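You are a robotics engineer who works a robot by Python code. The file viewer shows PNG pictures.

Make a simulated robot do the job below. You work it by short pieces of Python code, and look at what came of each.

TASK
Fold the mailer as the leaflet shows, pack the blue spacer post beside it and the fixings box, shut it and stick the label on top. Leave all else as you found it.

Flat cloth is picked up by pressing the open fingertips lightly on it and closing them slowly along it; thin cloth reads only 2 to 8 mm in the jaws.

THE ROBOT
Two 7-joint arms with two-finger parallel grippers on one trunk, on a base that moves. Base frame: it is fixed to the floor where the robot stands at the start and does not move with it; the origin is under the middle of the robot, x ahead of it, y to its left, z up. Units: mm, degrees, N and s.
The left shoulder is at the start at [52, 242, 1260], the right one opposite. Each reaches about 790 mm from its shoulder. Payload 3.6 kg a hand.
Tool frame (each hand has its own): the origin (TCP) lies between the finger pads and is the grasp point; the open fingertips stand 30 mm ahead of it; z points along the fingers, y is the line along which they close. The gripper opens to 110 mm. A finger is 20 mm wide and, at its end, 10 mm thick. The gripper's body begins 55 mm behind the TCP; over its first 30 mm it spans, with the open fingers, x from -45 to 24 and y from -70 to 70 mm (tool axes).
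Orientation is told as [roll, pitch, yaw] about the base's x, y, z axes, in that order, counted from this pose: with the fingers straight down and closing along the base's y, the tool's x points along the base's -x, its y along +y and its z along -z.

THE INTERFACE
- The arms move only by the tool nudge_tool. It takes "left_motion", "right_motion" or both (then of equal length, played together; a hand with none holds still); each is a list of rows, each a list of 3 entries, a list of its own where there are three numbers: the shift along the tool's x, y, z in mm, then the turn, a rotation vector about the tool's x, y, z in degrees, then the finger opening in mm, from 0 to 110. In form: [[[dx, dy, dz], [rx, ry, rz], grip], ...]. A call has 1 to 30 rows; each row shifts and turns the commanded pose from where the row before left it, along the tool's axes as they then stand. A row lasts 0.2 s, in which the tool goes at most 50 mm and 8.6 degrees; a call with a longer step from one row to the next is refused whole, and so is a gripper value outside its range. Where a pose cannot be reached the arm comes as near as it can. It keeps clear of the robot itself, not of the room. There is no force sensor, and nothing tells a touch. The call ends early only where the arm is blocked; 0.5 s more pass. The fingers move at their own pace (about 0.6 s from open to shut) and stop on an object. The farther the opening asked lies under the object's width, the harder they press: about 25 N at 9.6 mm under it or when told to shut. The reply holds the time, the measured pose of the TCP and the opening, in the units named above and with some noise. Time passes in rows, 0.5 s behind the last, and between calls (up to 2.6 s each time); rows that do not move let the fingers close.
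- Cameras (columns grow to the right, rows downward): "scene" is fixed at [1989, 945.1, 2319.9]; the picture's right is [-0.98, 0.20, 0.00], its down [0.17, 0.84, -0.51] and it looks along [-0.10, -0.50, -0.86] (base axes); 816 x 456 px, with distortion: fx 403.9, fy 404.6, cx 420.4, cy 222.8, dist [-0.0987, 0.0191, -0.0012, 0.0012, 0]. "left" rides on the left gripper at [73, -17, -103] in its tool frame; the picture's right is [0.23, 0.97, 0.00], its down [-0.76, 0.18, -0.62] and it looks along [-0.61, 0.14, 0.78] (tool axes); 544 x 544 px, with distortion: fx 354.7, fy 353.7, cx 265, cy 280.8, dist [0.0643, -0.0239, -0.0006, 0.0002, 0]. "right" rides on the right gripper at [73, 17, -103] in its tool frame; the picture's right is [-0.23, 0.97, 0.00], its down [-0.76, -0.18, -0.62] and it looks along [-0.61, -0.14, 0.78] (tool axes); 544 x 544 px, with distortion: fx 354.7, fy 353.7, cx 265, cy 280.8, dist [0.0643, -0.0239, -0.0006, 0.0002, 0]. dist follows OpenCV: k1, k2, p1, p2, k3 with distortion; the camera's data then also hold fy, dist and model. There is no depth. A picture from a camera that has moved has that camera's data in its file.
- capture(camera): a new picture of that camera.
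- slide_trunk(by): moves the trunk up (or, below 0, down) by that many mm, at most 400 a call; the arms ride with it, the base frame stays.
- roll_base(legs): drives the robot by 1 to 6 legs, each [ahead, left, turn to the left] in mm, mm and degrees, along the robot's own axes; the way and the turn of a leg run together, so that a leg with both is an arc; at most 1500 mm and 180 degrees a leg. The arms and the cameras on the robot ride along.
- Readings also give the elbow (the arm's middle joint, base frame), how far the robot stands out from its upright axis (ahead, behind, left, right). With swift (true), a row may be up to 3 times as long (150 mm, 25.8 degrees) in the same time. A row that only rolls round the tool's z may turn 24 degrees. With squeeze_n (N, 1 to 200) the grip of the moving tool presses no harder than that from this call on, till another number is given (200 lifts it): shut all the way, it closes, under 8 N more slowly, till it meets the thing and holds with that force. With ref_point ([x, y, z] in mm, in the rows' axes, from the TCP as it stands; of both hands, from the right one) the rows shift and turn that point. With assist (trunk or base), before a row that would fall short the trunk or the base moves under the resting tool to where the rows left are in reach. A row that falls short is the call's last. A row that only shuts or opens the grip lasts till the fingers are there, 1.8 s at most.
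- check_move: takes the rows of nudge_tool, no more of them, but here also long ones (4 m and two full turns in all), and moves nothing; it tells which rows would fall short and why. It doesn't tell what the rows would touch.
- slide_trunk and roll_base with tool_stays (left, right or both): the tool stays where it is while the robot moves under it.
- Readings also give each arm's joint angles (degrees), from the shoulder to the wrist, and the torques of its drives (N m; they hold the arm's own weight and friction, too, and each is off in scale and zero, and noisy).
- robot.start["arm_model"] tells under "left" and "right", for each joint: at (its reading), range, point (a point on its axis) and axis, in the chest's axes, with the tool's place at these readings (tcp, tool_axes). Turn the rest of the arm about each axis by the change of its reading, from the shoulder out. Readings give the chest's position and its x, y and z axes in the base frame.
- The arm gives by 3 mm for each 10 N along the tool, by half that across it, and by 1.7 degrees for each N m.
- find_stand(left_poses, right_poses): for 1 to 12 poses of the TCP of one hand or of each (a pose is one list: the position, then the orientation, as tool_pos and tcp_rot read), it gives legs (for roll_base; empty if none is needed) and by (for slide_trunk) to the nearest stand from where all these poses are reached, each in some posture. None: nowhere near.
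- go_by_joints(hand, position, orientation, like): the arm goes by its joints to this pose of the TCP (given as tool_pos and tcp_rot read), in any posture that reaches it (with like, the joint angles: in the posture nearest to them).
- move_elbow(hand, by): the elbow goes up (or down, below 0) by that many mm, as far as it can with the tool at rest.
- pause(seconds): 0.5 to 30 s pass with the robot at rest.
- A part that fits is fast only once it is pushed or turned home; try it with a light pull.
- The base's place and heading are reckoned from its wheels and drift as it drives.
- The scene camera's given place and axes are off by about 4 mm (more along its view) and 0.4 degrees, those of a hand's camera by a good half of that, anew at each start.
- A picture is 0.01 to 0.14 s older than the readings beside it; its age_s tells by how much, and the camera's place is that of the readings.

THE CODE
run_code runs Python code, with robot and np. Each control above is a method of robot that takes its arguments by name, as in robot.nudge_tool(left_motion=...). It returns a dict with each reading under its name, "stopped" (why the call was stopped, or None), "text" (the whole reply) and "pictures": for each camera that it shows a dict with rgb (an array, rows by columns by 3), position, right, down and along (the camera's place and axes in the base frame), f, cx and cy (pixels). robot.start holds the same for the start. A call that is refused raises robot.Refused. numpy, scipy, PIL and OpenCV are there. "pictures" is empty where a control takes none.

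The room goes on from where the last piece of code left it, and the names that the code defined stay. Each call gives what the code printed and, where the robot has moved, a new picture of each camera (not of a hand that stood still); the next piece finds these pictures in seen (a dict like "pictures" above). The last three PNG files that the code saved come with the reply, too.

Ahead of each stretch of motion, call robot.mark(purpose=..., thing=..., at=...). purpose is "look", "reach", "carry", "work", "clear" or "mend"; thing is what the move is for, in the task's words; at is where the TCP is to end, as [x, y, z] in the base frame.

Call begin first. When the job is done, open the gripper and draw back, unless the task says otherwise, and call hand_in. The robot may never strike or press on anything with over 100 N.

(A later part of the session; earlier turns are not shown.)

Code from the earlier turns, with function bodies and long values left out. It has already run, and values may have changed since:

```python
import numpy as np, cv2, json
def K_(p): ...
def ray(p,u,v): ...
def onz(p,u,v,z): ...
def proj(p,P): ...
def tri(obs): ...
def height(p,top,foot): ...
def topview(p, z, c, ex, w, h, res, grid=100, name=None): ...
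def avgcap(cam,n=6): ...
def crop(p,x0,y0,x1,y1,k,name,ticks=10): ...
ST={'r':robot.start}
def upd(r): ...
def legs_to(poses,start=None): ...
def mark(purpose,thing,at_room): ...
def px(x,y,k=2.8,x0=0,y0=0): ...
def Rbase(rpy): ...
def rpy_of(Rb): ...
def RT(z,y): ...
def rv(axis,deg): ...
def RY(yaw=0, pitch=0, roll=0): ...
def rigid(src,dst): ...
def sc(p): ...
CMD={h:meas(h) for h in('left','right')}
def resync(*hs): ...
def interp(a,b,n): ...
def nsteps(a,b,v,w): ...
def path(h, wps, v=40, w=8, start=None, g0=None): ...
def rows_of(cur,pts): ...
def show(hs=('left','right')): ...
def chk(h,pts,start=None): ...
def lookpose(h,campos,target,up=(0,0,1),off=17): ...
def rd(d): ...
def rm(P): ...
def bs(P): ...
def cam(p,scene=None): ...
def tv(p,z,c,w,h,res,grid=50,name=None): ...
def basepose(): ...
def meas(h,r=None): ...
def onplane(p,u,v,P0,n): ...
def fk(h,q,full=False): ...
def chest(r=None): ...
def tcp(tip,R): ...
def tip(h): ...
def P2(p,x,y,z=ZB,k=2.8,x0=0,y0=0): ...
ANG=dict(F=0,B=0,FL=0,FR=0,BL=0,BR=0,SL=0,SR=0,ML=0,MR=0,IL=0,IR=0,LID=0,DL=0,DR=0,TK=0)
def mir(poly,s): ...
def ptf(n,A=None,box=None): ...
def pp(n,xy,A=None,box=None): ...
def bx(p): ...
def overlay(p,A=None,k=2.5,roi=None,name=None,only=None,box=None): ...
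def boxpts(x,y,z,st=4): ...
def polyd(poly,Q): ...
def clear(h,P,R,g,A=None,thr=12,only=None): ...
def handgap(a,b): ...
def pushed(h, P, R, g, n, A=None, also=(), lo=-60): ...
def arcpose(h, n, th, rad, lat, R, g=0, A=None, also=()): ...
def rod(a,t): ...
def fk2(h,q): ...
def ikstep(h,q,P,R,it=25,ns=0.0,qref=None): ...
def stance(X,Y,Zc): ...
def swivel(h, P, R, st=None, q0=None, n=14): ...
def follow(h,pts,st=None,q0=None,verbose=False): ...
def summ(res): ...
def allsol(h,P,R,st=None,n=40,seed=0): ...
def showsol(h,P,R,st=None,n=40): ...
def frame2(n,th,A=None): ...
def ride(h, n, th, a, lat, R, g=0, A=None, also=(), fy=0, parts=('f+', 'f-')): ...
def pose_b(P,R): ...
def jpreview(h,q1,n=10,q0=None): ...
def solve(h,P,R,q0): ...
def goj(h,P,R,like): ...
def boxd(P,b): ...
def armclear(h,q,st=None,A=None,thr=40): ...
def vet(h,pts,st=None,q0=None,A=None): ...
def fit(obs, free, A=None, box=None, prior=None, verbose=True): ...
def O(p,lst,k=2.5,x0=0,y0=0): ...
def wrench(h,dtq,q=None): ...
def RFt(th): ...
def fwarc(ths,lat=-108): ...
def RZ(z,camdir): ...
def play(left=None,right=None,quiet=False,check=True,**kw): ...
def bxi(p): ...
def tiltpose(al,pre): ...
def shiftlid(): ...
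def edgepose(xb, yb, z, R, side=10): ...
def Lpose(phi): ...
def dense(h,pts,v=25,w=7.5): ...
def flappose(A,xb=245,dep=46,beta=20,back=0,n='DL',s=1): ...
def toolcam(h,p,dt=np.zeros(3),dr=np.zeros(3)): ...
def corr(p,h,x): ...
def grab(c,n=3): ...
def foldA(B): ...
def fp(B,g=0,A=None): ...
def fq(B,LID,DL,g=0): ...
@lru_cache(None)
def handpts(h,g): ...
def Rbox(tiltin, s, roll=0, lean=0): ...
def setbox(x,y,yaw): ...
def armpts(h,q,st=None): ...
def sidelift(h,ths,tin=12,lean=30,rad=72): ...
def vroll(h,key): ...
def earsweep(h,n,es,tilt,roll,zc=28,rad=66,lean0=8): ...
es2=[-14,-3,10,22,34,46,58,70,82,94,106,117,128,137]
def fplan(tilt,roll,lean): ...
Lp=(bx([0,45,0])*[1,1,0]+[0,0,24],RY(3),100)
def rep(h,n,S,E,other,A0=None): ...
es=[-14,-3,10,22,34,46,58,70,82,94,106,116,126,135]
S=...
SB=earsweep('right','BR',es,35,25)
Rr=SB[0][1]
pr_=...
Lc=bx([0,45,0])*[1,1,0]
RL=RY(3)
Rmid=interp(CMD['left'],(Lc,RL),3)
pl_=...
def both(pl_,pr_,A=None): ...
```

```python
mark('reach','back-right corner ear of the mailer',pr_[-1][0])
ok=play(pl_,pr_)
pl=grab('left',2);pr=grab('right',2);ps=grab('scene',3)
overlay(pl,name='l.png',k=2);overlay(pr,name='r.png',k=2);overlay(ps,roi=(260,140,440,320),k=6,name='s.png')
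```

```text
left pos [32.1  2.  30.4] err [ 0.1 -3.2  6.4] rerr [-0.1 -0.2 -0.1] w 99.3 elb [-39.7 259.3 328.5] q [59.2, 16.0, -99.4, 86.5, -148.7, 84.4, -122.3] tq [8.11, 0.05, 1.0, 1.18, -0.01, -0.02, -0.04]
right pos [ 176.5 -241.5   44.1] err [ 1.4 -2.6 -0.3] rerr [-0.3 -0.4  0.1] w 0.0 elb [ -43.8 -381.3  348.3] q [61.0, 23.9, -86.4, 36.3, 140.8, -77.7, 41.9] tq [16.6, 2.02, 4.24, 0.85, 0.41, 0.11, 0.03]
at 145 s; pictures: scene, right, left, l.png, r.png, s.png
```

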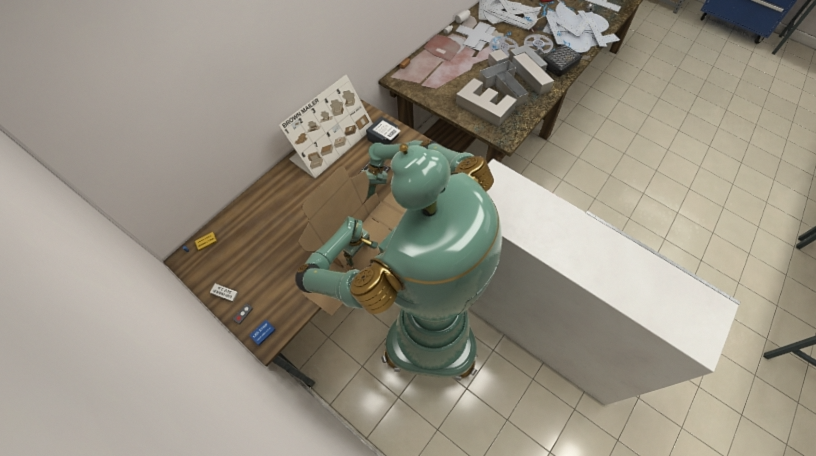

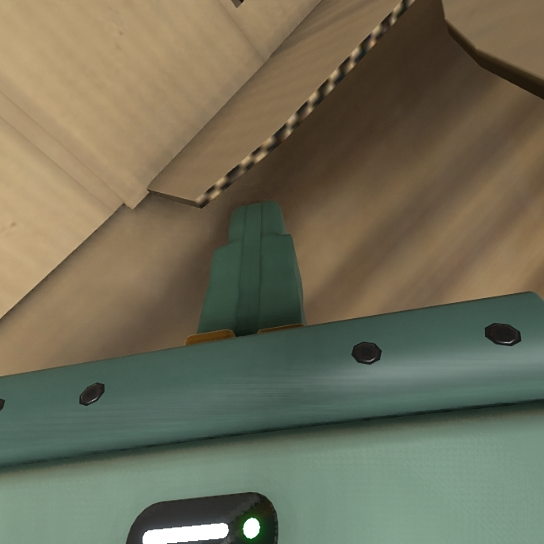

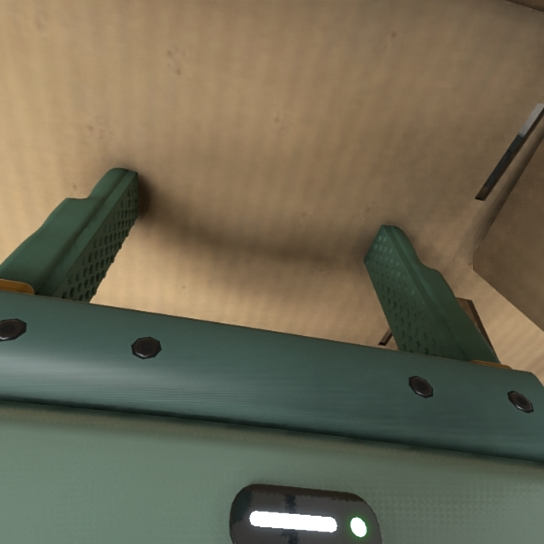

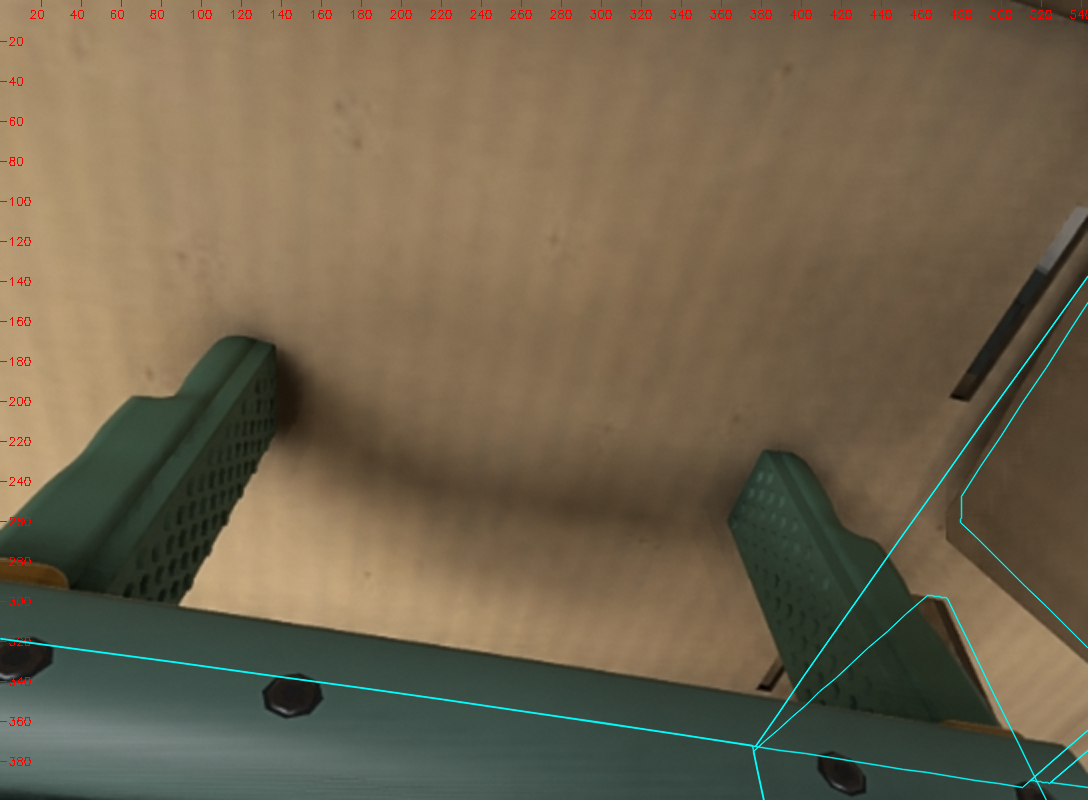

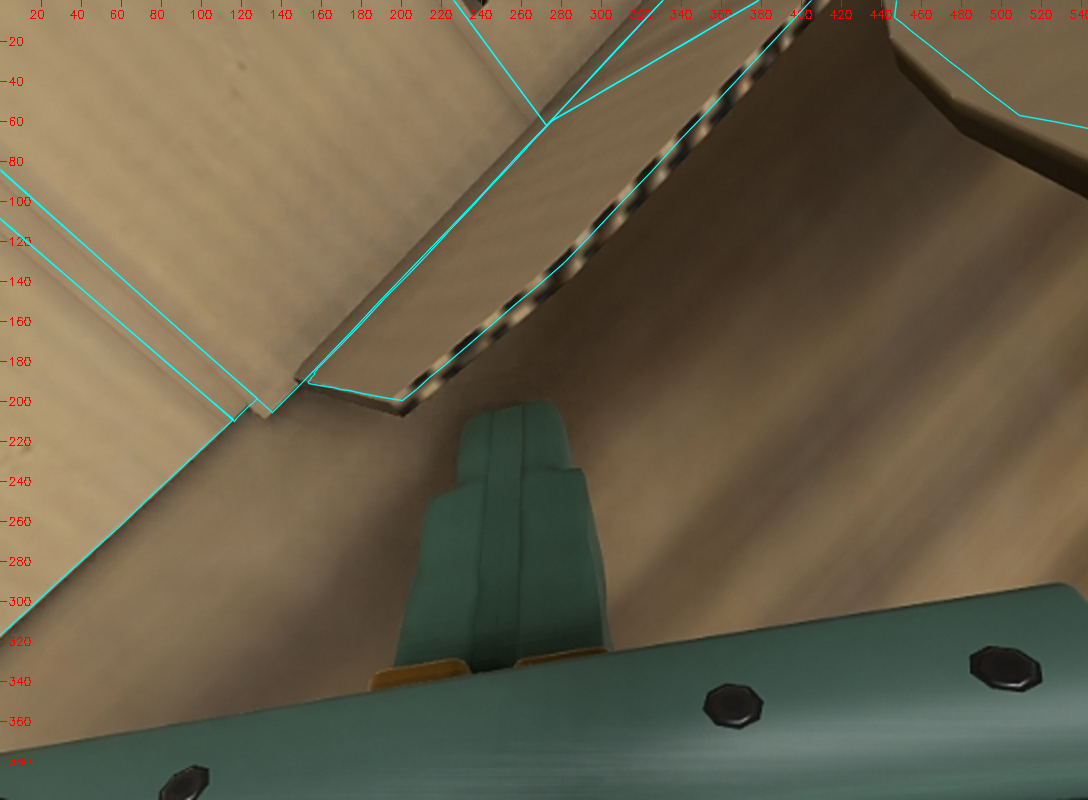

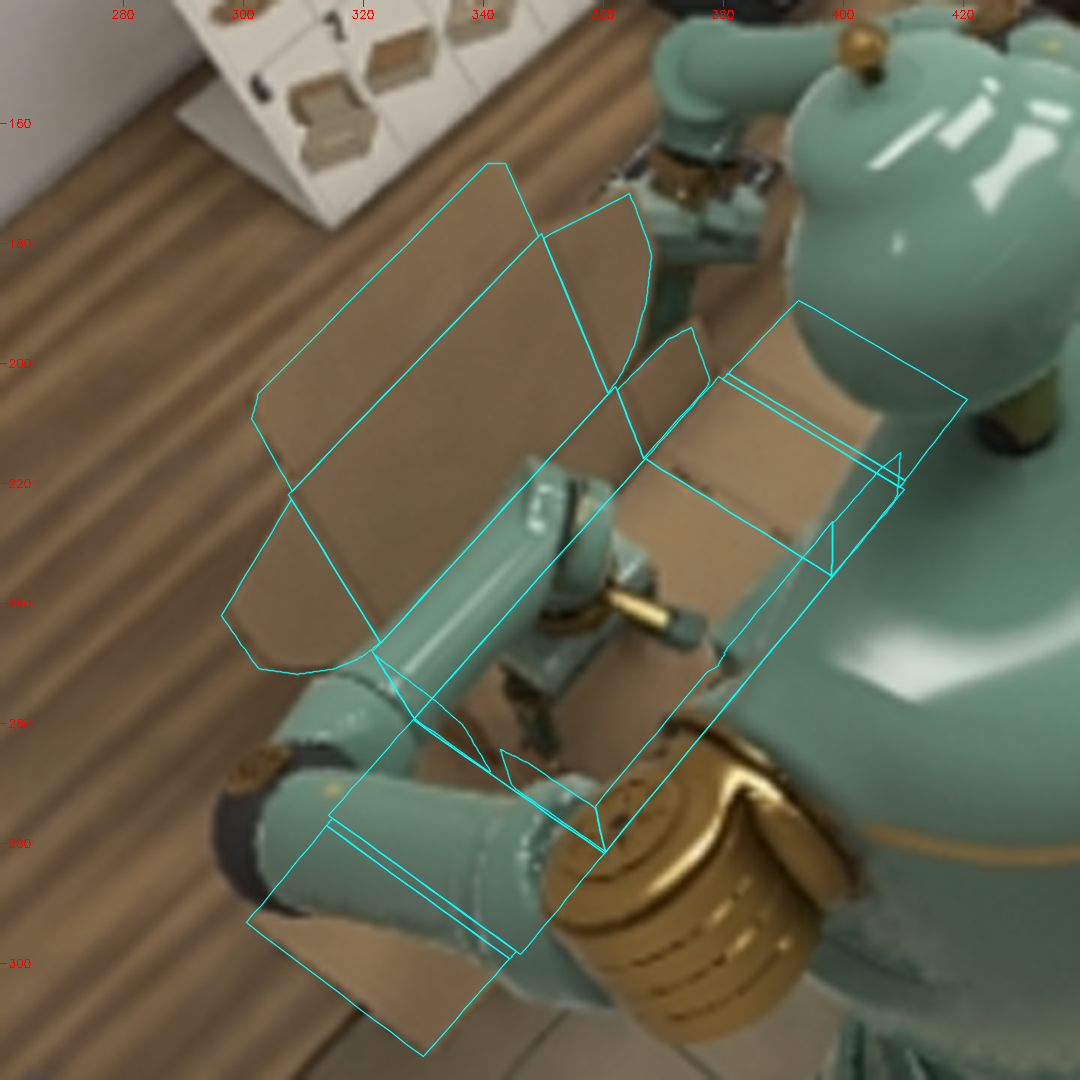

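```python
SF=earsweep('right','FR',es2,10,15)
back=earsweep('right','BR',[116,96,78],35,25)
Rf=SF[0][1];Rs=interp((np.zeros(3),back[-1][1]),(np.zeros(3),Rf),4)
p1=dense('right',SB[1:],v=22)+[SB[-1]]
p2=path('right',[(b[0],b[1],0) for b in back],v=30,start=SB[-1][:2])
p3=path('right',[(tcp(bx([8,-190,36]),Rs[0][1]),Rs[0][1],0),(tcp(bx([-55,-236,33]),Rs[2][1]),Rs[2][1],0),(tcp(bx([-112,-235,29]),Rf),Rf,0),(tcp(bx([-127,-208,27]),Rf),Rf,0),(SF[0][0],Rf,0)],v=40,start=back[-1][:2])
A=dict(ANG,BR=88)
for x in p3: print(bxi(x[0]).round(),clear('right',*x,A))
print(vet('right',p1+p2+p3+SF))
print(len(p1),len(p2),len(p3),chk('right',p1+p2+p3+SF))
```

```text
[   9. -204.   62.] {}
[ -24. -224.   62.] {}
[ -57. -244.   62.] {}
[ -87. -242.   60.] {'f+:FR': 10.8}
[-116. -240.   58.] {}
[-131. -213.   56.] {}
[-120. -197.   55.] {}
maxerr 0.0 margin 18 (j4) elbY -549..-408 elbZ 350..409 qend [  64.   33. -104.  104.   78.  -70.  111.] {'DR': 32, 'LID': 56}
14 3 7 every row is in reach
at 145 s; pictures: scene
```

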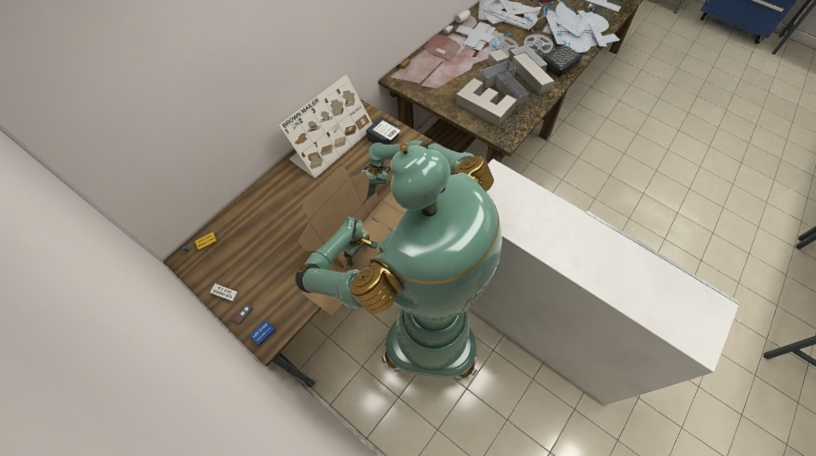

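```python
mark('work','back-right corner ear of the mailer',p1[-1][0])
ok=play(None,p1+p2+p3[:1])
ANG['BR']=88
pl=grab('left',2);pr=grab('right',2);ps=grab('scene',3)
overlay(pl,name='l.png',k=2);overlay(pr,name='r.png',k=2);overlay(ps,roi=(260,140,440,320),k=6,name='s.png')
```

```text
right pos [  54.  -246.7   61.3] err [-0.2 -3.4  1. ] rerr [-0.  -0.1 -0.1] w 0.0 elb [-115.1 -504.8  378.8] q [58.9, 50.9, -94.1, 92.4, 108.2, -52.4, 64.9] tq [12.89, 3.69, 6.01, 1.97, 0.37, 0.15, 0.07]
at 149 s; pictures: scene, right, l.png, r.png, s.png
```

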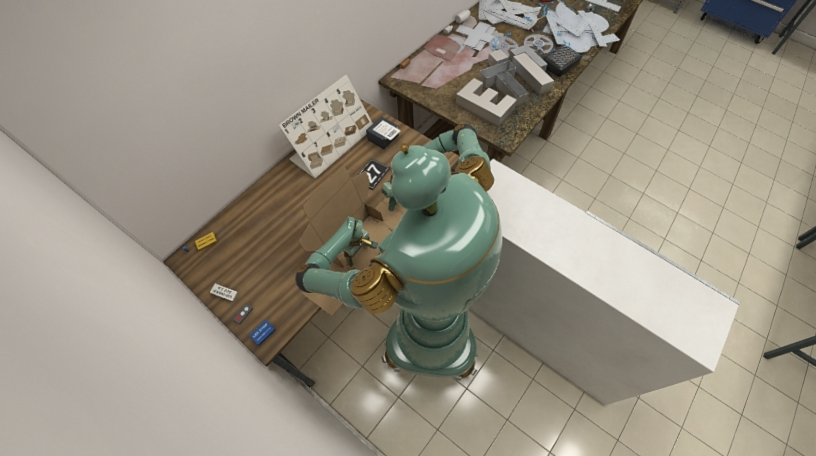

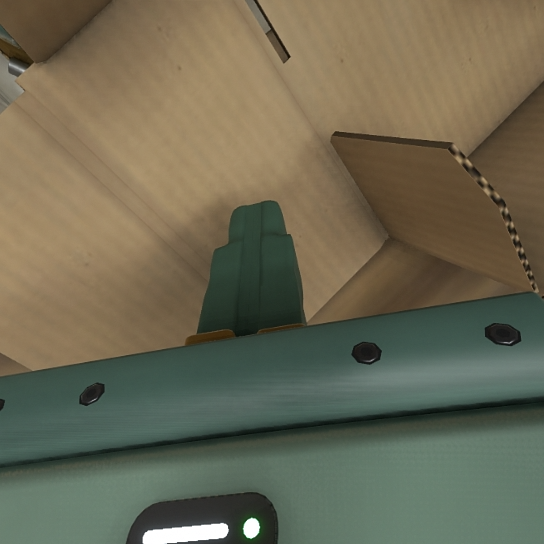

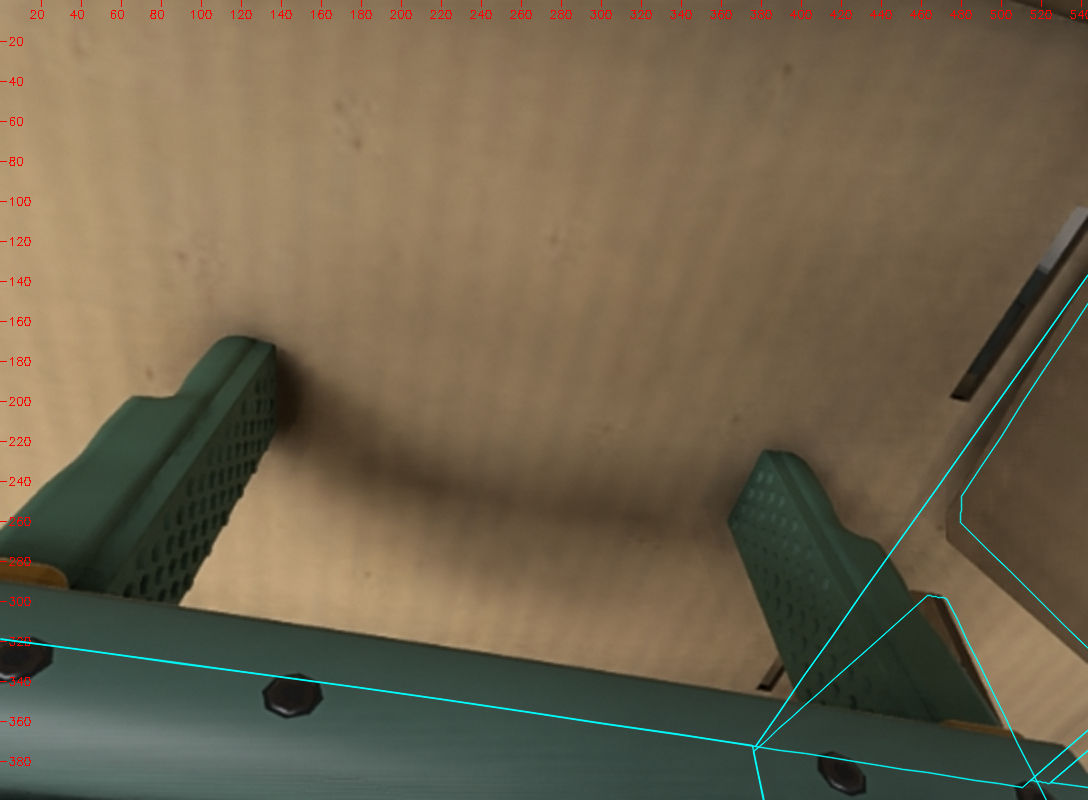

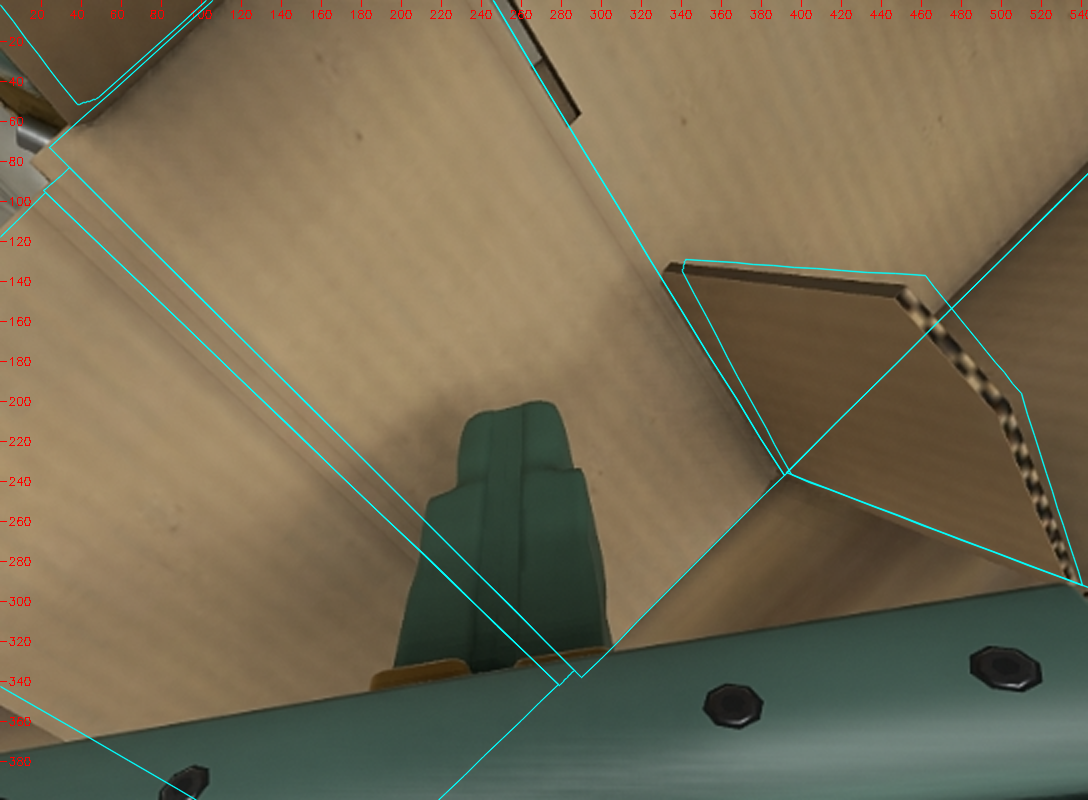

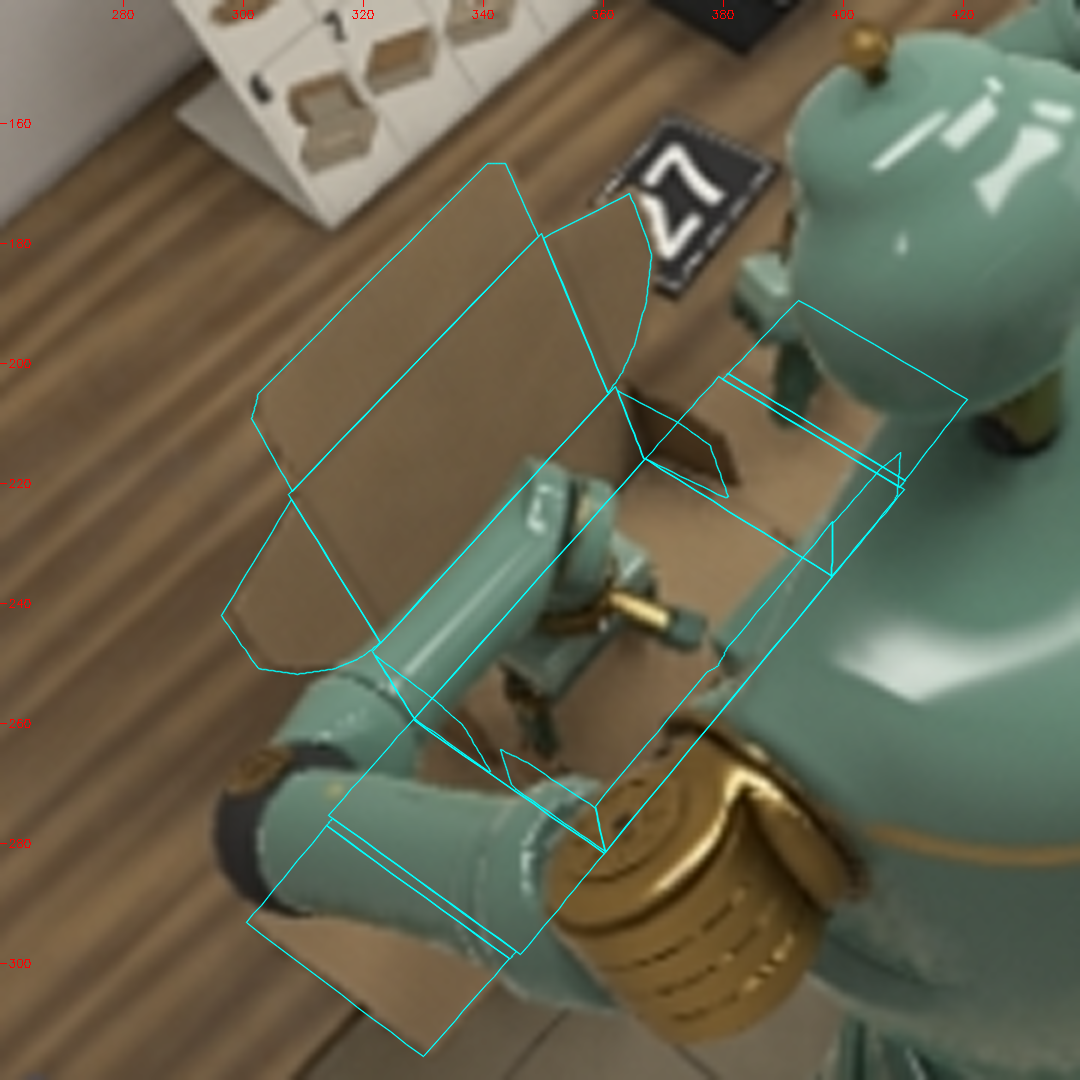

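```python
ANG['BR']=85
es2=[-14,-3,10,22,34,46,58,70,82,94,106,117,128,138]
SF=earsweep('right','FR',es2,10,15)
mark('reach','front-right corner ear of the mailer',p3[-1][0])
ok=play(None,p3[1:])
if ok:
    bk=earsweep('right','FR',[118,98,78],10,15)
    q1=dense('right',SF[1:],v=22)+[SF[-1]]
    q2=path('right',[(b[0],b[1],0) for b in bk],v=30,start=SF[-1][:2])
    mark('work','front-right corner ear of the mailer',q1[-1][0])
    ok=play(None,q1+q2)
ANG['FR']=88
pl=grab('left',2);pr=grab('right',2);ps=grab('scene',3)
overlay(pl,name='l.png',k=2);overlay(pr,name='r.png',k=2);overlay(ps,roi=(260,140,440,320),k=6,name='s.png')
```

```text
right pos [ -73.  -246.5   56.5] err [ 1.9 -4.3  3.2] rerr [-0.  -0.  -0.3] w 0.0 elb [-157.7 -530.   371.6] q [50.6, 57.9, -102.0, 124.9, 50.9, -65.8, 112.9] tq [8.18, 4.78, 4.41, 3.88, -0.11, 0.27, -0.05]
right pos [  10.7 -206.6   62.2] err [-1.8 -3.8  2.6] rerr [-0.4 -0.1  0. ] w 0.0 elb [-103.8 -486.6  365.3] q [58.6, 45.7, -98.6, 110.7, 68.5, -68.3, 105.5] tq [10.85, 2.65, 5.79, 3.02, -0.06, 0.1, -0.02]
at 155 s; pictures: scene, right, l.png, r.png, s.png
```

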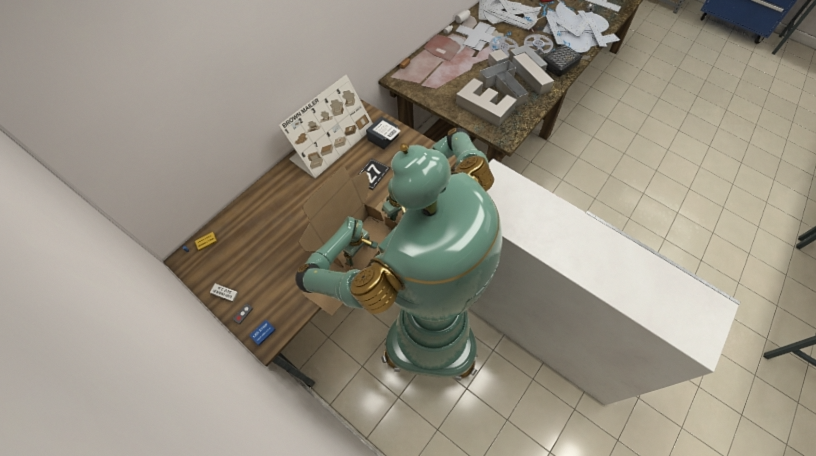

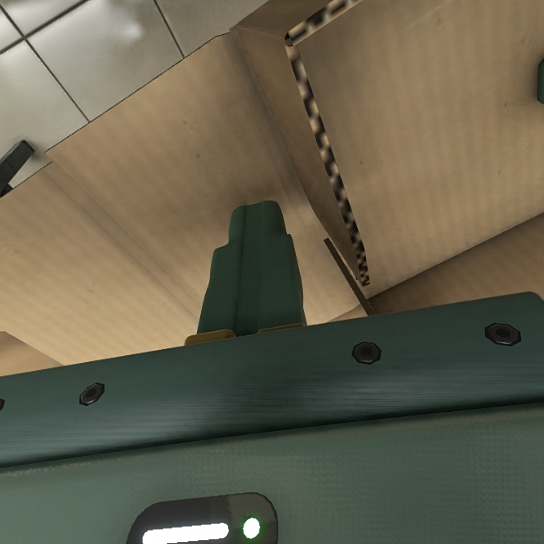

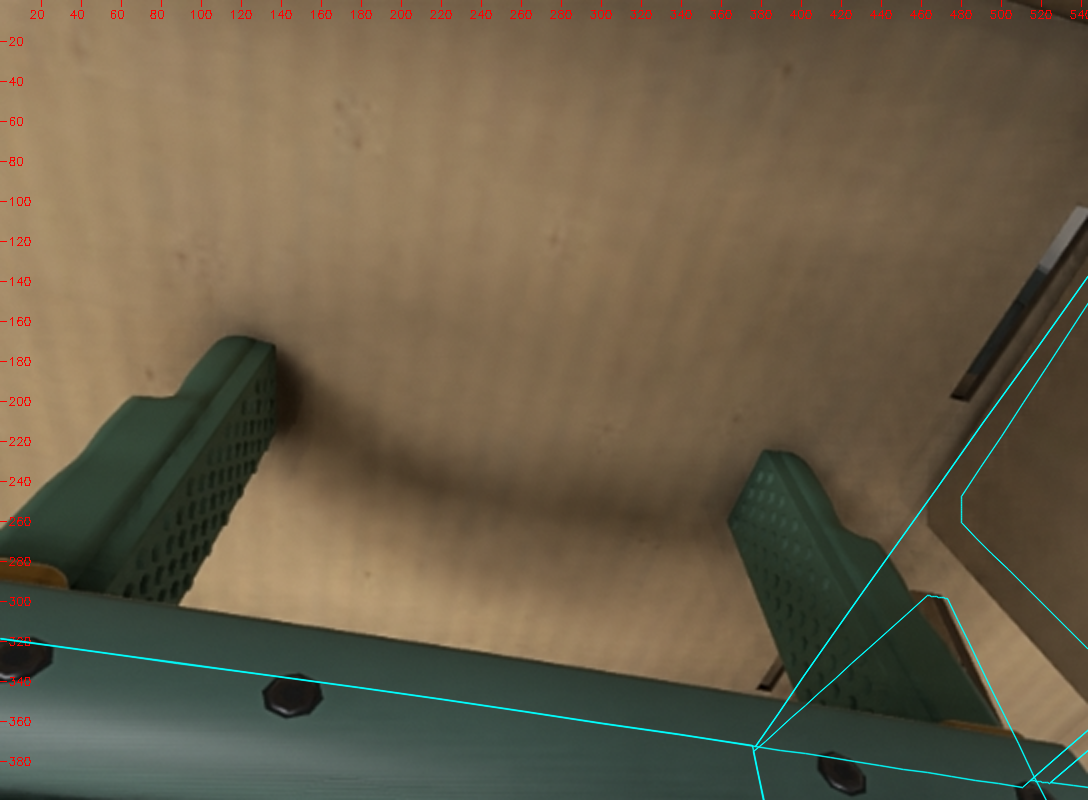

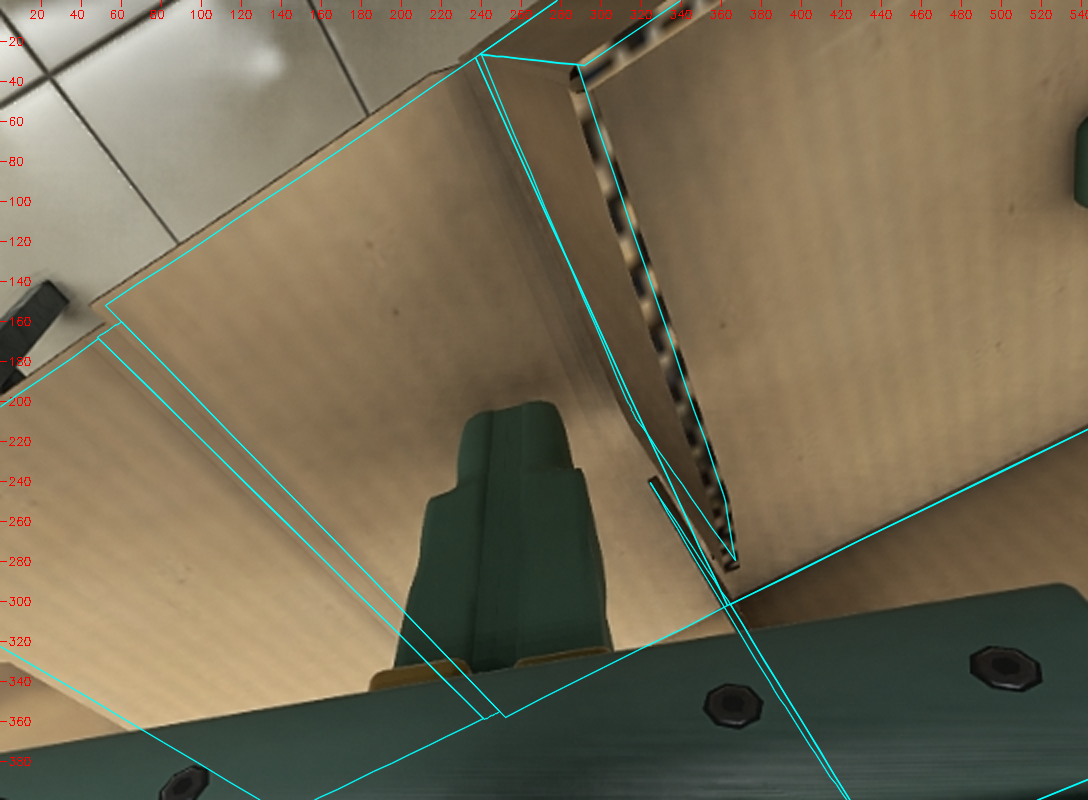

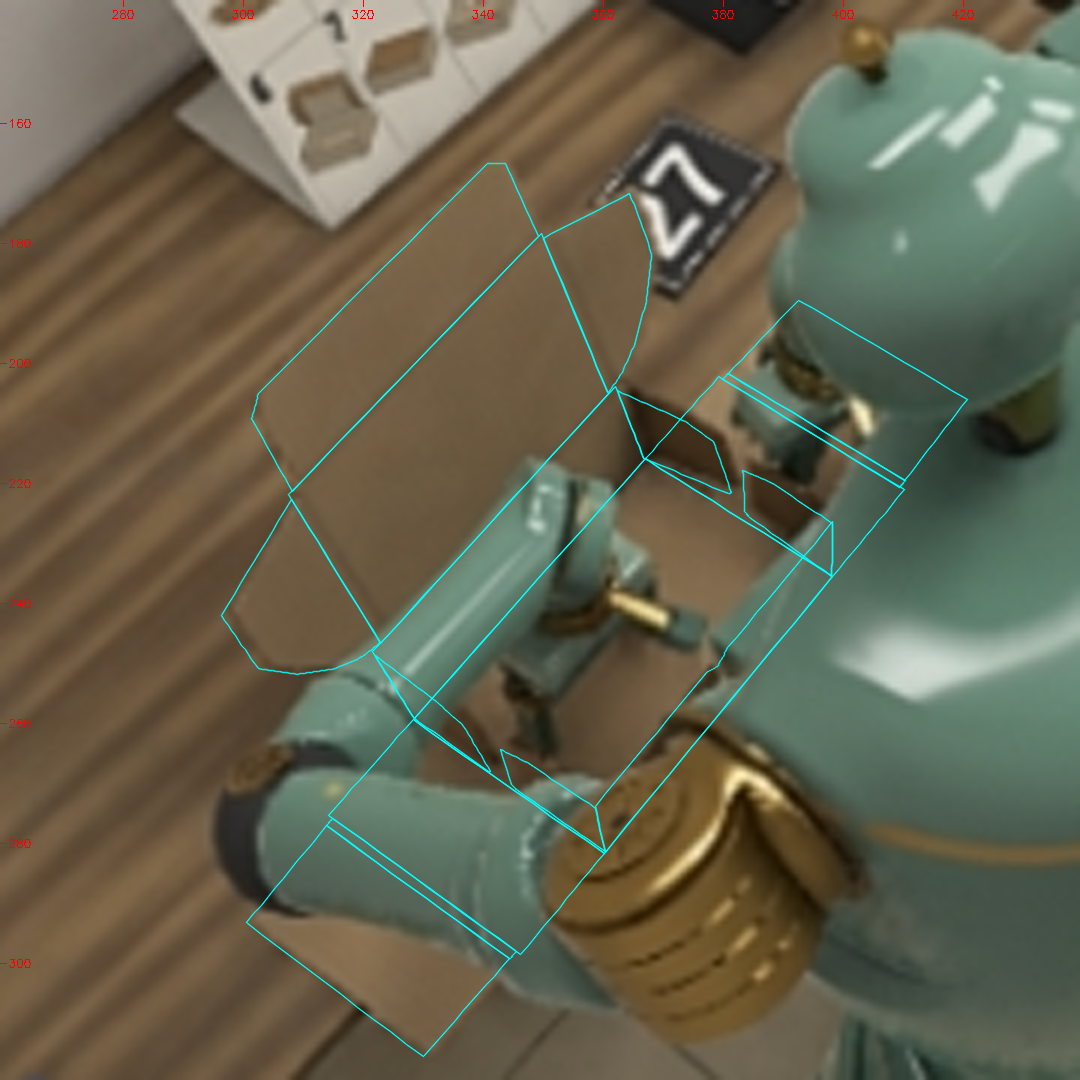

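```python
resync('right');ANG.update(F=87.5,FR=88)
def sidekey(h,th,phi,a,lat,tin,lean,g,roll=0):
    s=1 if h=='left' else -1;c=h[0].upper();A=dict(ANG);A['S'+c]=th;A['M'+c]=phi/2;A['I'+c]=phi/2
    R=Rbox(tin,s,roll,lean);f='f-' if s>0 else 'f+'
    P=ride(h,'I'+c,phi/2,a,lat,R,g,A,fy=-s*(g/2+5),parts=(f,))
    return P,R,g,A
def sideplan(h,keys,other,verbose=True):
    out=[];s=1 if h=='left' else -1;f='f-' if s>0 else 'f+'
    for k in keys:
        P,R,g,A=sidekey(h,*k);out.append((P,R,g))
        if verbose:
            ti=bxi(P+30*R[:,2]-s*(g/2)*R[:,1]);to=bxi(P+30*R[:,2]+s*(g/2)*R[:,1])
            c=clear(h,P,R,g,A);c.pop(f+':I'+h[0].upper(),None)
            oc=clear('left' if s<0 else 'right',*other,A,only=['I'+h[0].upper()],thr=25);oc={k:v for k,v in oc.items() if 'table' not in k}
            print(k[:2],'in',ti.round(),'out',to.round(),c,oc,handgap(other,out[-1]) if s<0 else handgap(out[-1],other))
    return out
keysR=[(-2,-3,70,-73,40,8,0),(5,5,69,-73,40,8,0),(13,13,68,-72,40,8,0),(22,22,66,-68,39,7,0),(32,25,63,-60,37,6,0),(42,27,60,-50,35,5,0),(52,28,57,-38,32,4,0),(62,29,55,-26,29,3,0),(72,30,53,-14,26,2,10),(82,31,52,-5,23,1,25),(90,32,52,0,20,0,40),
 (90,50,52,0,18,0,55),(90,70,52,0,16,0,62),(90,90,52,0,15,0,62),(90,105,52,0,14,0,57),(90,120,53,0,12,0,54),(90,135,55,0,9,0,49),(90,150,58,0,6,0,40),(90,162,61,0,3,0,30),(90,172,63,0,1,0,20),(90,180,64,0,0,0,12)]
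SR_=sideplan('right',keysR,Lp)
S0=SR_[0]
appr=path('right',[(CMD['right'][0]+[-10,-90,8],interp(CMD['right'],S0[:2],2)[0][1],0),(S0[0]+[-6,-42,45],S0[1],0),(S0[0]+[-3,-30,5],S0[1],0),S0])
for x in appr: print(bxi(x[0]).round(),clear('right',*x))
print(vet('right',appr+dense('right',SR_)[-45:]))
res=follow('right',appr+SR_)
for r_ in res: print(r_[4].round(),r_[3].round())
```

```text
(-2, -3) in [ -73. -296.  -53.] out [ -73. -296.  -53.] {'body:table': -20.3} {} 280
(5, 5) in [ -73. -303.  -10.] out [ -73. -303.  -10.] {} {} 281
(13, 13) in [ -72. -297.   31.] out [ -72. -297.   31.] {} {} 274
(22, 22) in [ -68. -280.   70.] out [ -68. -280.   70.] {} {} 254
(32, 25) in [ -60. -258.   96.] out [ -60. -258.   96.] {} {} 231
(42, 27) in [ -50. -233.  116.] out [ -50. -233.  116.] {'f-:IR': 10.2} {} 206
(52, 28) in [ -38. -208.  129.] out [ -38. -208.  129.] {'f-:IR': 9.3} {} 182
(62, 29) in [ -26. -183.  138.] out [ -26. -183.  138.] {'f-:IR': 8.7} {} 159
(72, 30) in [ -14. -157.  142.] out [ -14. -166.  137.] {} {} 135
(82, 31) in [  -5. -131.  142.] out [  -5. -154.  132.] {} {} 111
(90, 32) in [  -0. -110.  140.] out [  -0. -147.  126.] {} {} 90
(90, 50) in [ -0. -95. 129.] out [  -0. -147.  112.] {} {} 72
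(90, 70) in [  0. -84. 112.] out [   0. -143.   95.] {} {} 55
(90, 90) in [ -0. -79.  95.] out [  -0. -139.   79.] {'f-:BR': 6.9, 'f-:FR': 7.6, 'f-:SR': 7.1, 'f-:MR': 9.6} {'f-:IR': 18.4} 48
(90, 105) in [ -0. -80.  82.] out [   0. -135.   68.] {'f-:BR': 4.9, 'f-:FR': 1.1, 'f-:SR': 2.9, 'f-:MR': 8.0} {'f-:IR': 20.8} 48
(90, 120) in [ -0. -82.  68.] out [   0. -135.   57.] {'f-:BR': 3.3, 'f-:FR': 1.2, 'f-:SR': 3.0, 'f-:MR': 9.5} {} 49
(90, 135) in [  0. -87.  55.] out [  -0. -136.   48.] {'f-:BR': 2.0, 'f-:FR': 2.1, 'f-:SR': 3.9, 'f-:MR': 10.3} {} 54
(90, 150) in [ -0. -96.  43.] out [  -0. -136.   39.] {'f-:BR': 0.7, 'f-:FR': 1.8, 'f-:SR': 3.7, 'f-:MR': 8.9} {} 57
(90, 162) in [   0. -105.   34.] out [   0. -135.   32.] {'f-:BR': -0.3, 'f-:FR': 1.3, 'f-:SR': 3.1, 'f-:MR': 6.3} {} 52
(90, 172) in [  -0. -115.   28.] out [  -0. -135.   27.] {'f+:MR': 7.6, 'f-:BR': -0.7, 'f-:FR': 1.0, 'f-:SR': 2.8, 'f-:MR': 3.9, 'f-:IR': 10.4} {} 51
(90, 180) in [  -0. -123.   25.] out [  -0. -135.   25.] {'f+:FR': 8.2, 'f+:SR': 6.5, 'f+:MR': 0.2, 'f-:BR': -0.1, 'f-:FR': 1.7, 'f-:SR': 3.5, 'f-:MR': 3.5, 'f-:IR': 10.0} {} 53
[ -37. -195.   67.] {}
[ -42. -225.   70.] {}
[ -47. -255.   72.] {}
[ -56. -280.   58.] {}
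[ -65. -306.   44.] {'f-:IR': 11.0}
[ -75. -332.   29.] {'f+:IR': 3.7, 'f-:IR': 3.7}
[ -84. -357.   15.] {}
[ -82. -351.   -5.] {'body:table': 4.7}
[ -80. -346.  -25.] {'body:table': -15.3}
[ -76. -316.  -30.] {'f+:IR': 5.9, 'body:table': -20.3}
maxerr 0.0 margin 14 (j5) elbY -576..-414 elbZ 343..436 qend [  66.   30. -104.   97.   83.  -79.   96.] {'cab': 48, 'table': 33}
[ 57.  53. -98. 112.  68. -58.  93.] [-127. -515.  381.]
[ 57.  60. -98. 112.  72. -48.  77.] [-151. -538.  397.]
[ 57.  66. -99. 109.  83. -39.  57.] [-171. -554.  412.]
[  55.   68. -100.  104.   97.  -32.   34.] [-185. -561.  414.]
[ 49.  69. -97.  98. 117. -31.   8.] [-197. -564.  410.]
[ 42.  69. -90.  90. 136. -36. -13.] [-209. -564.  400.]
[ 34.  68. -84.  81. 150. -45. -28.] [-217. -560.  387.]
[ 32.  64. -82.  77. 150. -46. -29.] [-213. -551.  369.]
[ 30.  60. -80.  72. 149. -46. -30.] [-210. -540.  351.]
[ 31.  58. -80.  75. 144. -42. -27.] [-205. -533.  343.]
[ 30.  58. -79.  75. 144. -42. -26.] [-206. -533.  342.]
[ 33.  66. -81.  85. 141. -41. -20.] [-214. -555.  376.]
[ 37.  71. -82.  94. 136. -41. -12.] [-220. -568.  404.]
[ 44.  75. -85. 104. 127. -41.   2.] [-220. -575.  426.]
[ 50.  75. -87. 110. 117. -42.  18.] [-213. -576.  434.]
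[ 55.  73. -88. 115. 109. -46.  33.] [-199. -572.  434.]
[ 59.  69. -89. 117. 102. -51.  48.] [-177. -563.  430.]
[ 63.  63. -90. 118.  98. -57.  60.] [-151. -548.  425.]
[ 66.  58. -91. 117.  96. -62.  69.] [-124. -531.  419.]
[ 68.  52. -92. 115.  95. -66.  76.] [-100. -511.  415.]
[ 70.  47. -93. 113.  95. -70.  81.] [ -82. -493.  412.]
[ 69.  45. -94. 111.  93. -71.  84.] [ -74. -481.  406.]
[ 68.  42. -96. 109.  90. -72.  86.] [ -67. -468.  397.]
[ 67.  40. -97. 107.  88. -71.  87.] [ -64. -459.  388.]
[ 66.  38. -97. 105.  86. -71.  87.] [ -62. -452.  382.]
[ 65.  37. -98. 103.  85. -72.  88.] [ -60. -445.  377.]
[ 65.  35. -99. 102.  84. -74.  90.] [ -56. -436.  374.]
[  65.   33. -101.  100.   83.  -76.   92.] [ -53. -428.  370.]
[  65.   31. -102.   98.   83.  -78.   94.] [ -49. -420.  368.]
[  65.   30. -103.   97.   83.  -79.   95.] [ -47. -416.  367.]
[  65.   30. -103.   97.   83.  -80.   95.] [ -47. -415.  367.]
at 155 s; pictures: none, as the robot has not moved
```

```python
keysR=[(0,0,80,-73,36,13,0),(6,6,79,-73,36,13,0),(13,13,77,-72,36,12,0),(22,22,74,-68,36,10,0),(32,25,69,-60,35,8,0),(42,27,63,-50,34,6,0),(52,28,58,-38,32,4,0),(62,29,55,-26,29,3,0),(72,30,53,-14,26,2,10),(82,31,52,-5,23,1,25),(90,32,52,0,20,0,40),
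 (90,50,52,0,18,0,55),(90,70,52,0,16,0,62),(90,90,52,0,15,0,62),(90,105,52,0,14,0,58),(90,120,53,0,12,0,55),(90,135,55,0,9,0,49),(90,150,58,0,6,0,40),(90,162,61,0,3,0,30),(90,172,63,0,1,0,20),(90,180,64,0,0,0,12)]
SR_=sideplan('right',keysR[:9],Lp)
S0=SR_[0];z=S0[1][:,2];y=S0[1][:,1]
st=S0[0]-9*y
hov=st-62*z
appr=path('right',[(CMD['right'][0]+[-18,-85,8],interp(CMD['right'],S0[:2],2)[0][1],0),(hov,S0[1],0)])
dn=path('right',[(st,S0[1],0)],start=(hov,S0[1]),v=25)
for x in appr+dn: print(bxi(x[0]).round(),(x[0]+30*x[1][:,2]).round(),clear('right',*x,thr=20))
H=handpts('right',0)
for k in H:
    W=H[k]@S0[1].T+st;m=W[:,2]<5
    if m.any(): print(k,'max X below table level',W[m,0].max().round(1))
print(vet('right',appr+dn+SR_))
```

```text
(0, 0) in [ -72. -311.  -28.] out [ -72. -311.  -28.] {} {} 290
(6, 6) in [ -72. -310.   11.] out [ -72. -310.   11.] {'f-:IR': 8.9} {} 287
(13, 13) in [ -71. -302.   42.] out [ -71. -302.   42.] {'f-:IR': 9.6} {} 278
(22, 22) in [ -67. -282.   79.] out [ -67. -282.   79.] {'f-:IR': 9.8} {} 256
(32, 25) in [ -60. -258.  103.] out [ -60. -258.  103.] {'f-:IR': 10.0} {} 231
(42, 27) in [ -50. -234.  118.] out [ -50. -234.  118.] {'f-:IR': 10.5} {} 207
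(52, 28) in [ -38. -208.  130.] out [ -38. -208.  130.] {'f-:IR': 9.3} {} 182
(62, 29) in [ -26. -183.  138.] out [ -26. -183.  138.] {'f-:IR': 8.7} {} 159
(72, 30) in [ -14. -157.  142.] out [ -14. -166.  137.] {} {} 135
[ -40. -193.   67.] [   8. -228.   36.] {}
[ -47. -221.   70.] [   3. -254.   39.] {}
[ -55. -249.   72.] [  -3. -280.   43.] {}
[ -63. -280.   64.] [  -9. -309.   35.] {}
[ -71. -311.   56.] [ -16. -339.   28.] {}
[ -80. -341.   47.] [ -23. -368.   21.] {}
[ -88. -372.   39.] [ -29. -398.   13.] {}
[ -84. -360.   23.] [ -26. -385.   -3.] {}
[ -80. -348.    6.] [ -23. -373.  -19.] {'f+:IR': 13.0}
[ -77. -335.  -10.] [ -20. -361.  -36.] {'f+:IR': 8.0, 'body:table': 7.2}
f+ max X below table level -10.4
f- max X below table level -8.6
body max X below table level 0.2
maxerr 0.0 margin 16 (j5) elbY -580..-515 elbZ 373..448 qend [  73.   57. -100.  117.   96.  -57.   69.] {'cab': 55, 'table': 59}
at 155 s; pictures: none, as the robot has not moved
```

```python
mark('reach','right side wall of the mailer',hov)
ok=play(None,appr)
pr=grab('right',3);overlay(pr,name='r.png',k=2.5)
```

```text
right pos [ -31.8 -413.7   31.6] err [ 2.3  2.  -5.3] rerr [ 0.3  0.2 -0.2] w 0.0 elb [-232.  -570.7  411.2] q [35.5, 73.5, -85.2, 88.1, 146.9, -36.9, -31.2] tq [6.78, 9.5, 4.84, 1.7, 0.27, -0.03, 0.03]
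at 157 s; pictures: scene, right, r.png
```

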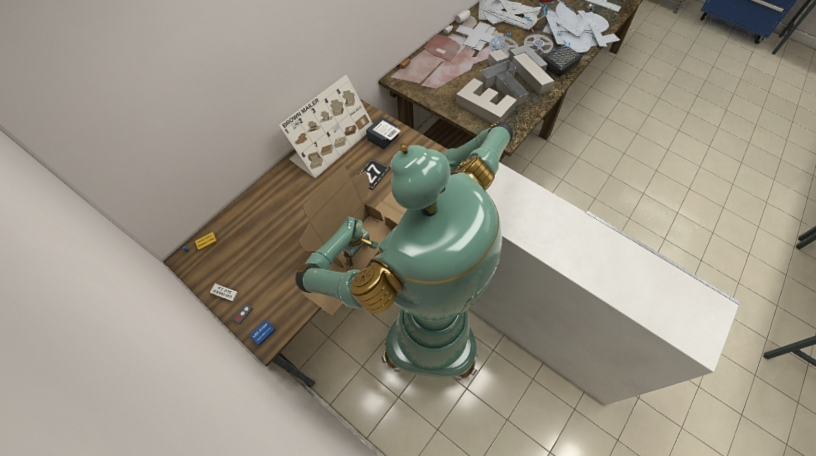

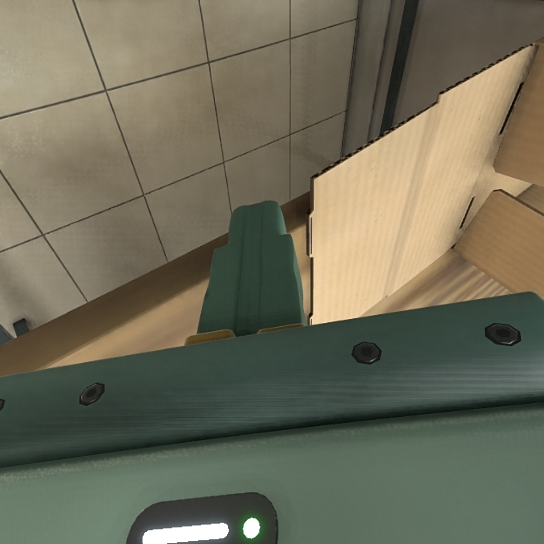

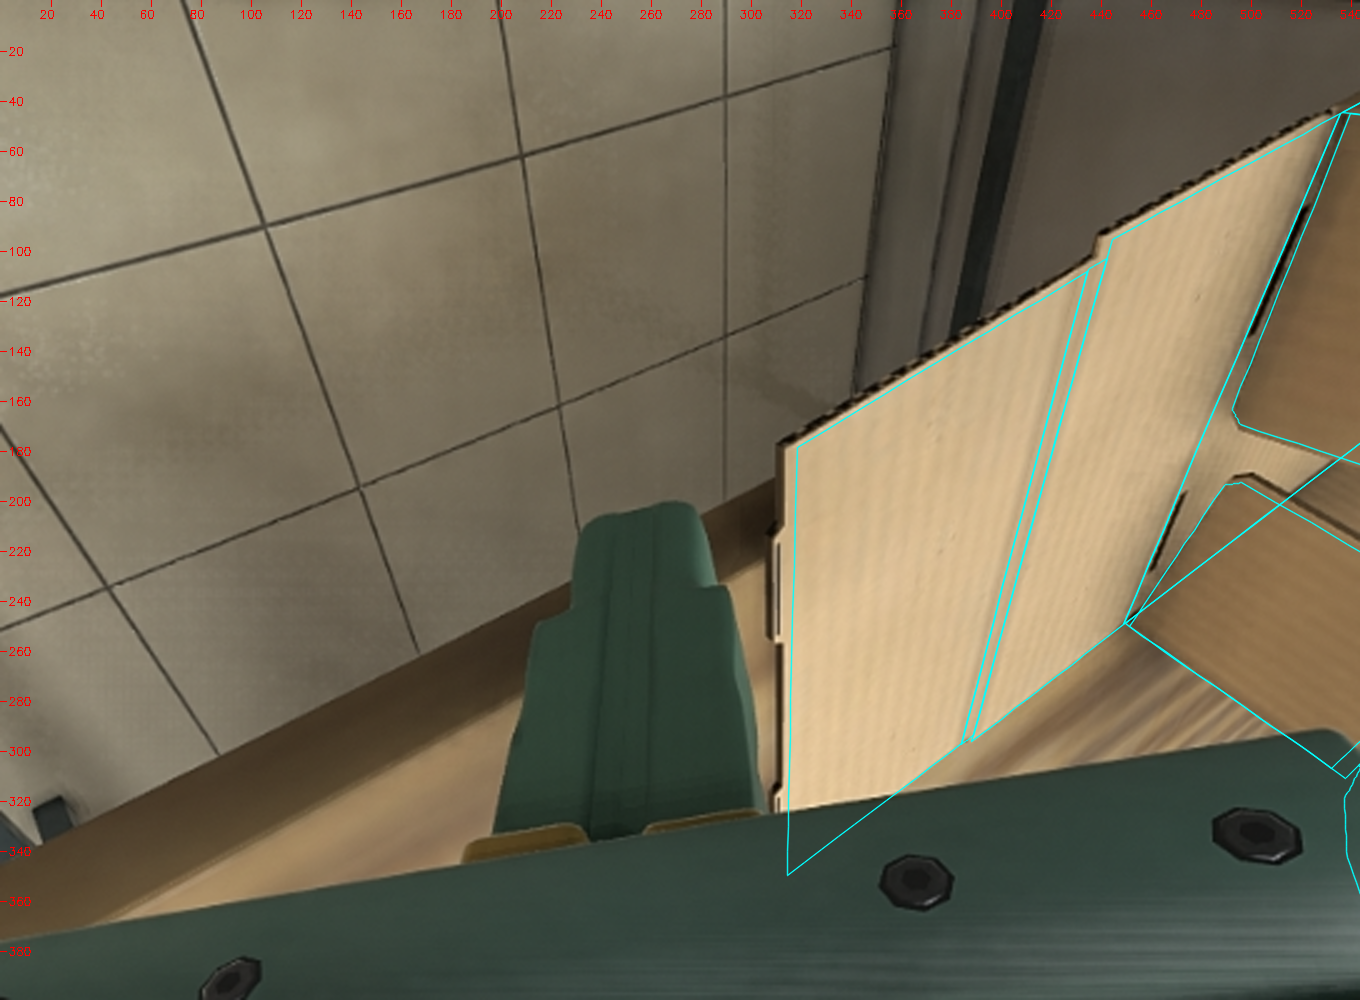

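```python
for uv,z_ in(((770,560),-3.5),((725,583),-3.5),((520,695),-3.5),((110,920),-3.5),((785,448),-0.5),((1102,238),-0.5),((779,545),-0.5),((777,636),-0.5),((783,700),-0.5)):
    P=P2(pr,*uv,z_,2.5);print(uv,P,bxi(P))
print(tip('right'),bxi(tip('right')))
```

```text
(770, 560) [  -3.5 -359.    -3.5] [ -54.4 -316.9   -1.5]
(725, 583) [  -4.  -371.4   -3.5] [ -55.6 -329.3   -1.5]
(520, 695) [  -4.3 -420.7   -3.5] [ -58.5 -378.5   -1.5]
(110, 920) [  -4.1 -491.9   -3.5] [ -62.  -449.6   -1.5]
(785, 448) [ -31.3 -359.5   -0.5] [ -82.3 -316.     1.5]
(1102, 238) [ -43.4 -270.9   -0.5] [ -89.7 -226.8    1.5]
(779, 545) [  -9.3 -359.6   -0.5] [ -60.3 -317.2    1.5]
(777, 636) [  16.4 -358.6   -0.5] [ -34.5 -317.5    1.5]
(783, 700) [  39.9 -355.3   -0.5] [ -10.9 -315.4    1.5]
[ -27.3 -395.7    8. ] [ -80.1 -352.3   10. ]
at 157 s; pictures: none, as the robot has not moved
```

```python
resync('right')
keysR[0]=(0,0,82,-76,36,13,0);keysR[1]=(6,6,80,-75,36,13,0)
SR_=sideplan('right',keysR,Lp,False)
st2=st+[-3,-4,1]
dn=path('right',[(st2,S0[1],0)],v=22)
up=path('right',SR_[:12],v=22,start=dn[-1][:2],g0=0)
print([p[2] for p in up],len(dn),len(up))
mark('work','right side wall of the mailer',up[-1][0])
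n1=len(dn)+len(path('right',SR_[:4],v=22,start=dn[-1][:2],g0=0))
ok=play(None,(dn+up)[:n1])
rest=(dn+up)[n1:]
A=sidekey('right',*keysR[3])[3]
pr=grab('right',2);overlay(pr,A,name='r.png',k=2);ps=grab('scene',3);overlay(ps,A,roi=(300,140,460,300),k=6,name='s.png')
```

```text
[0, 0, 0, 0, 0, 0, 0, 0, 0, 0, 0, 0, 0, 0, 0, 10, 10, 25, 25, 40, 55] 3 21
right pos [ -23.6 -343.9  104. ] err [-2.  -0.9  3.1] rerr [-0.4 -0.3  0.1] w 0.0 elb [-223.3 -580.4  445.9] q [54.0, 78.0, -96.0, 109.5, 119.2, -34.4, 6.2] tq [7.62, 5.76, 6.64, 1.75, 0.35, 0.44, 0.01]
at 159 s; pictures: scene, right, r.png, s.png
```

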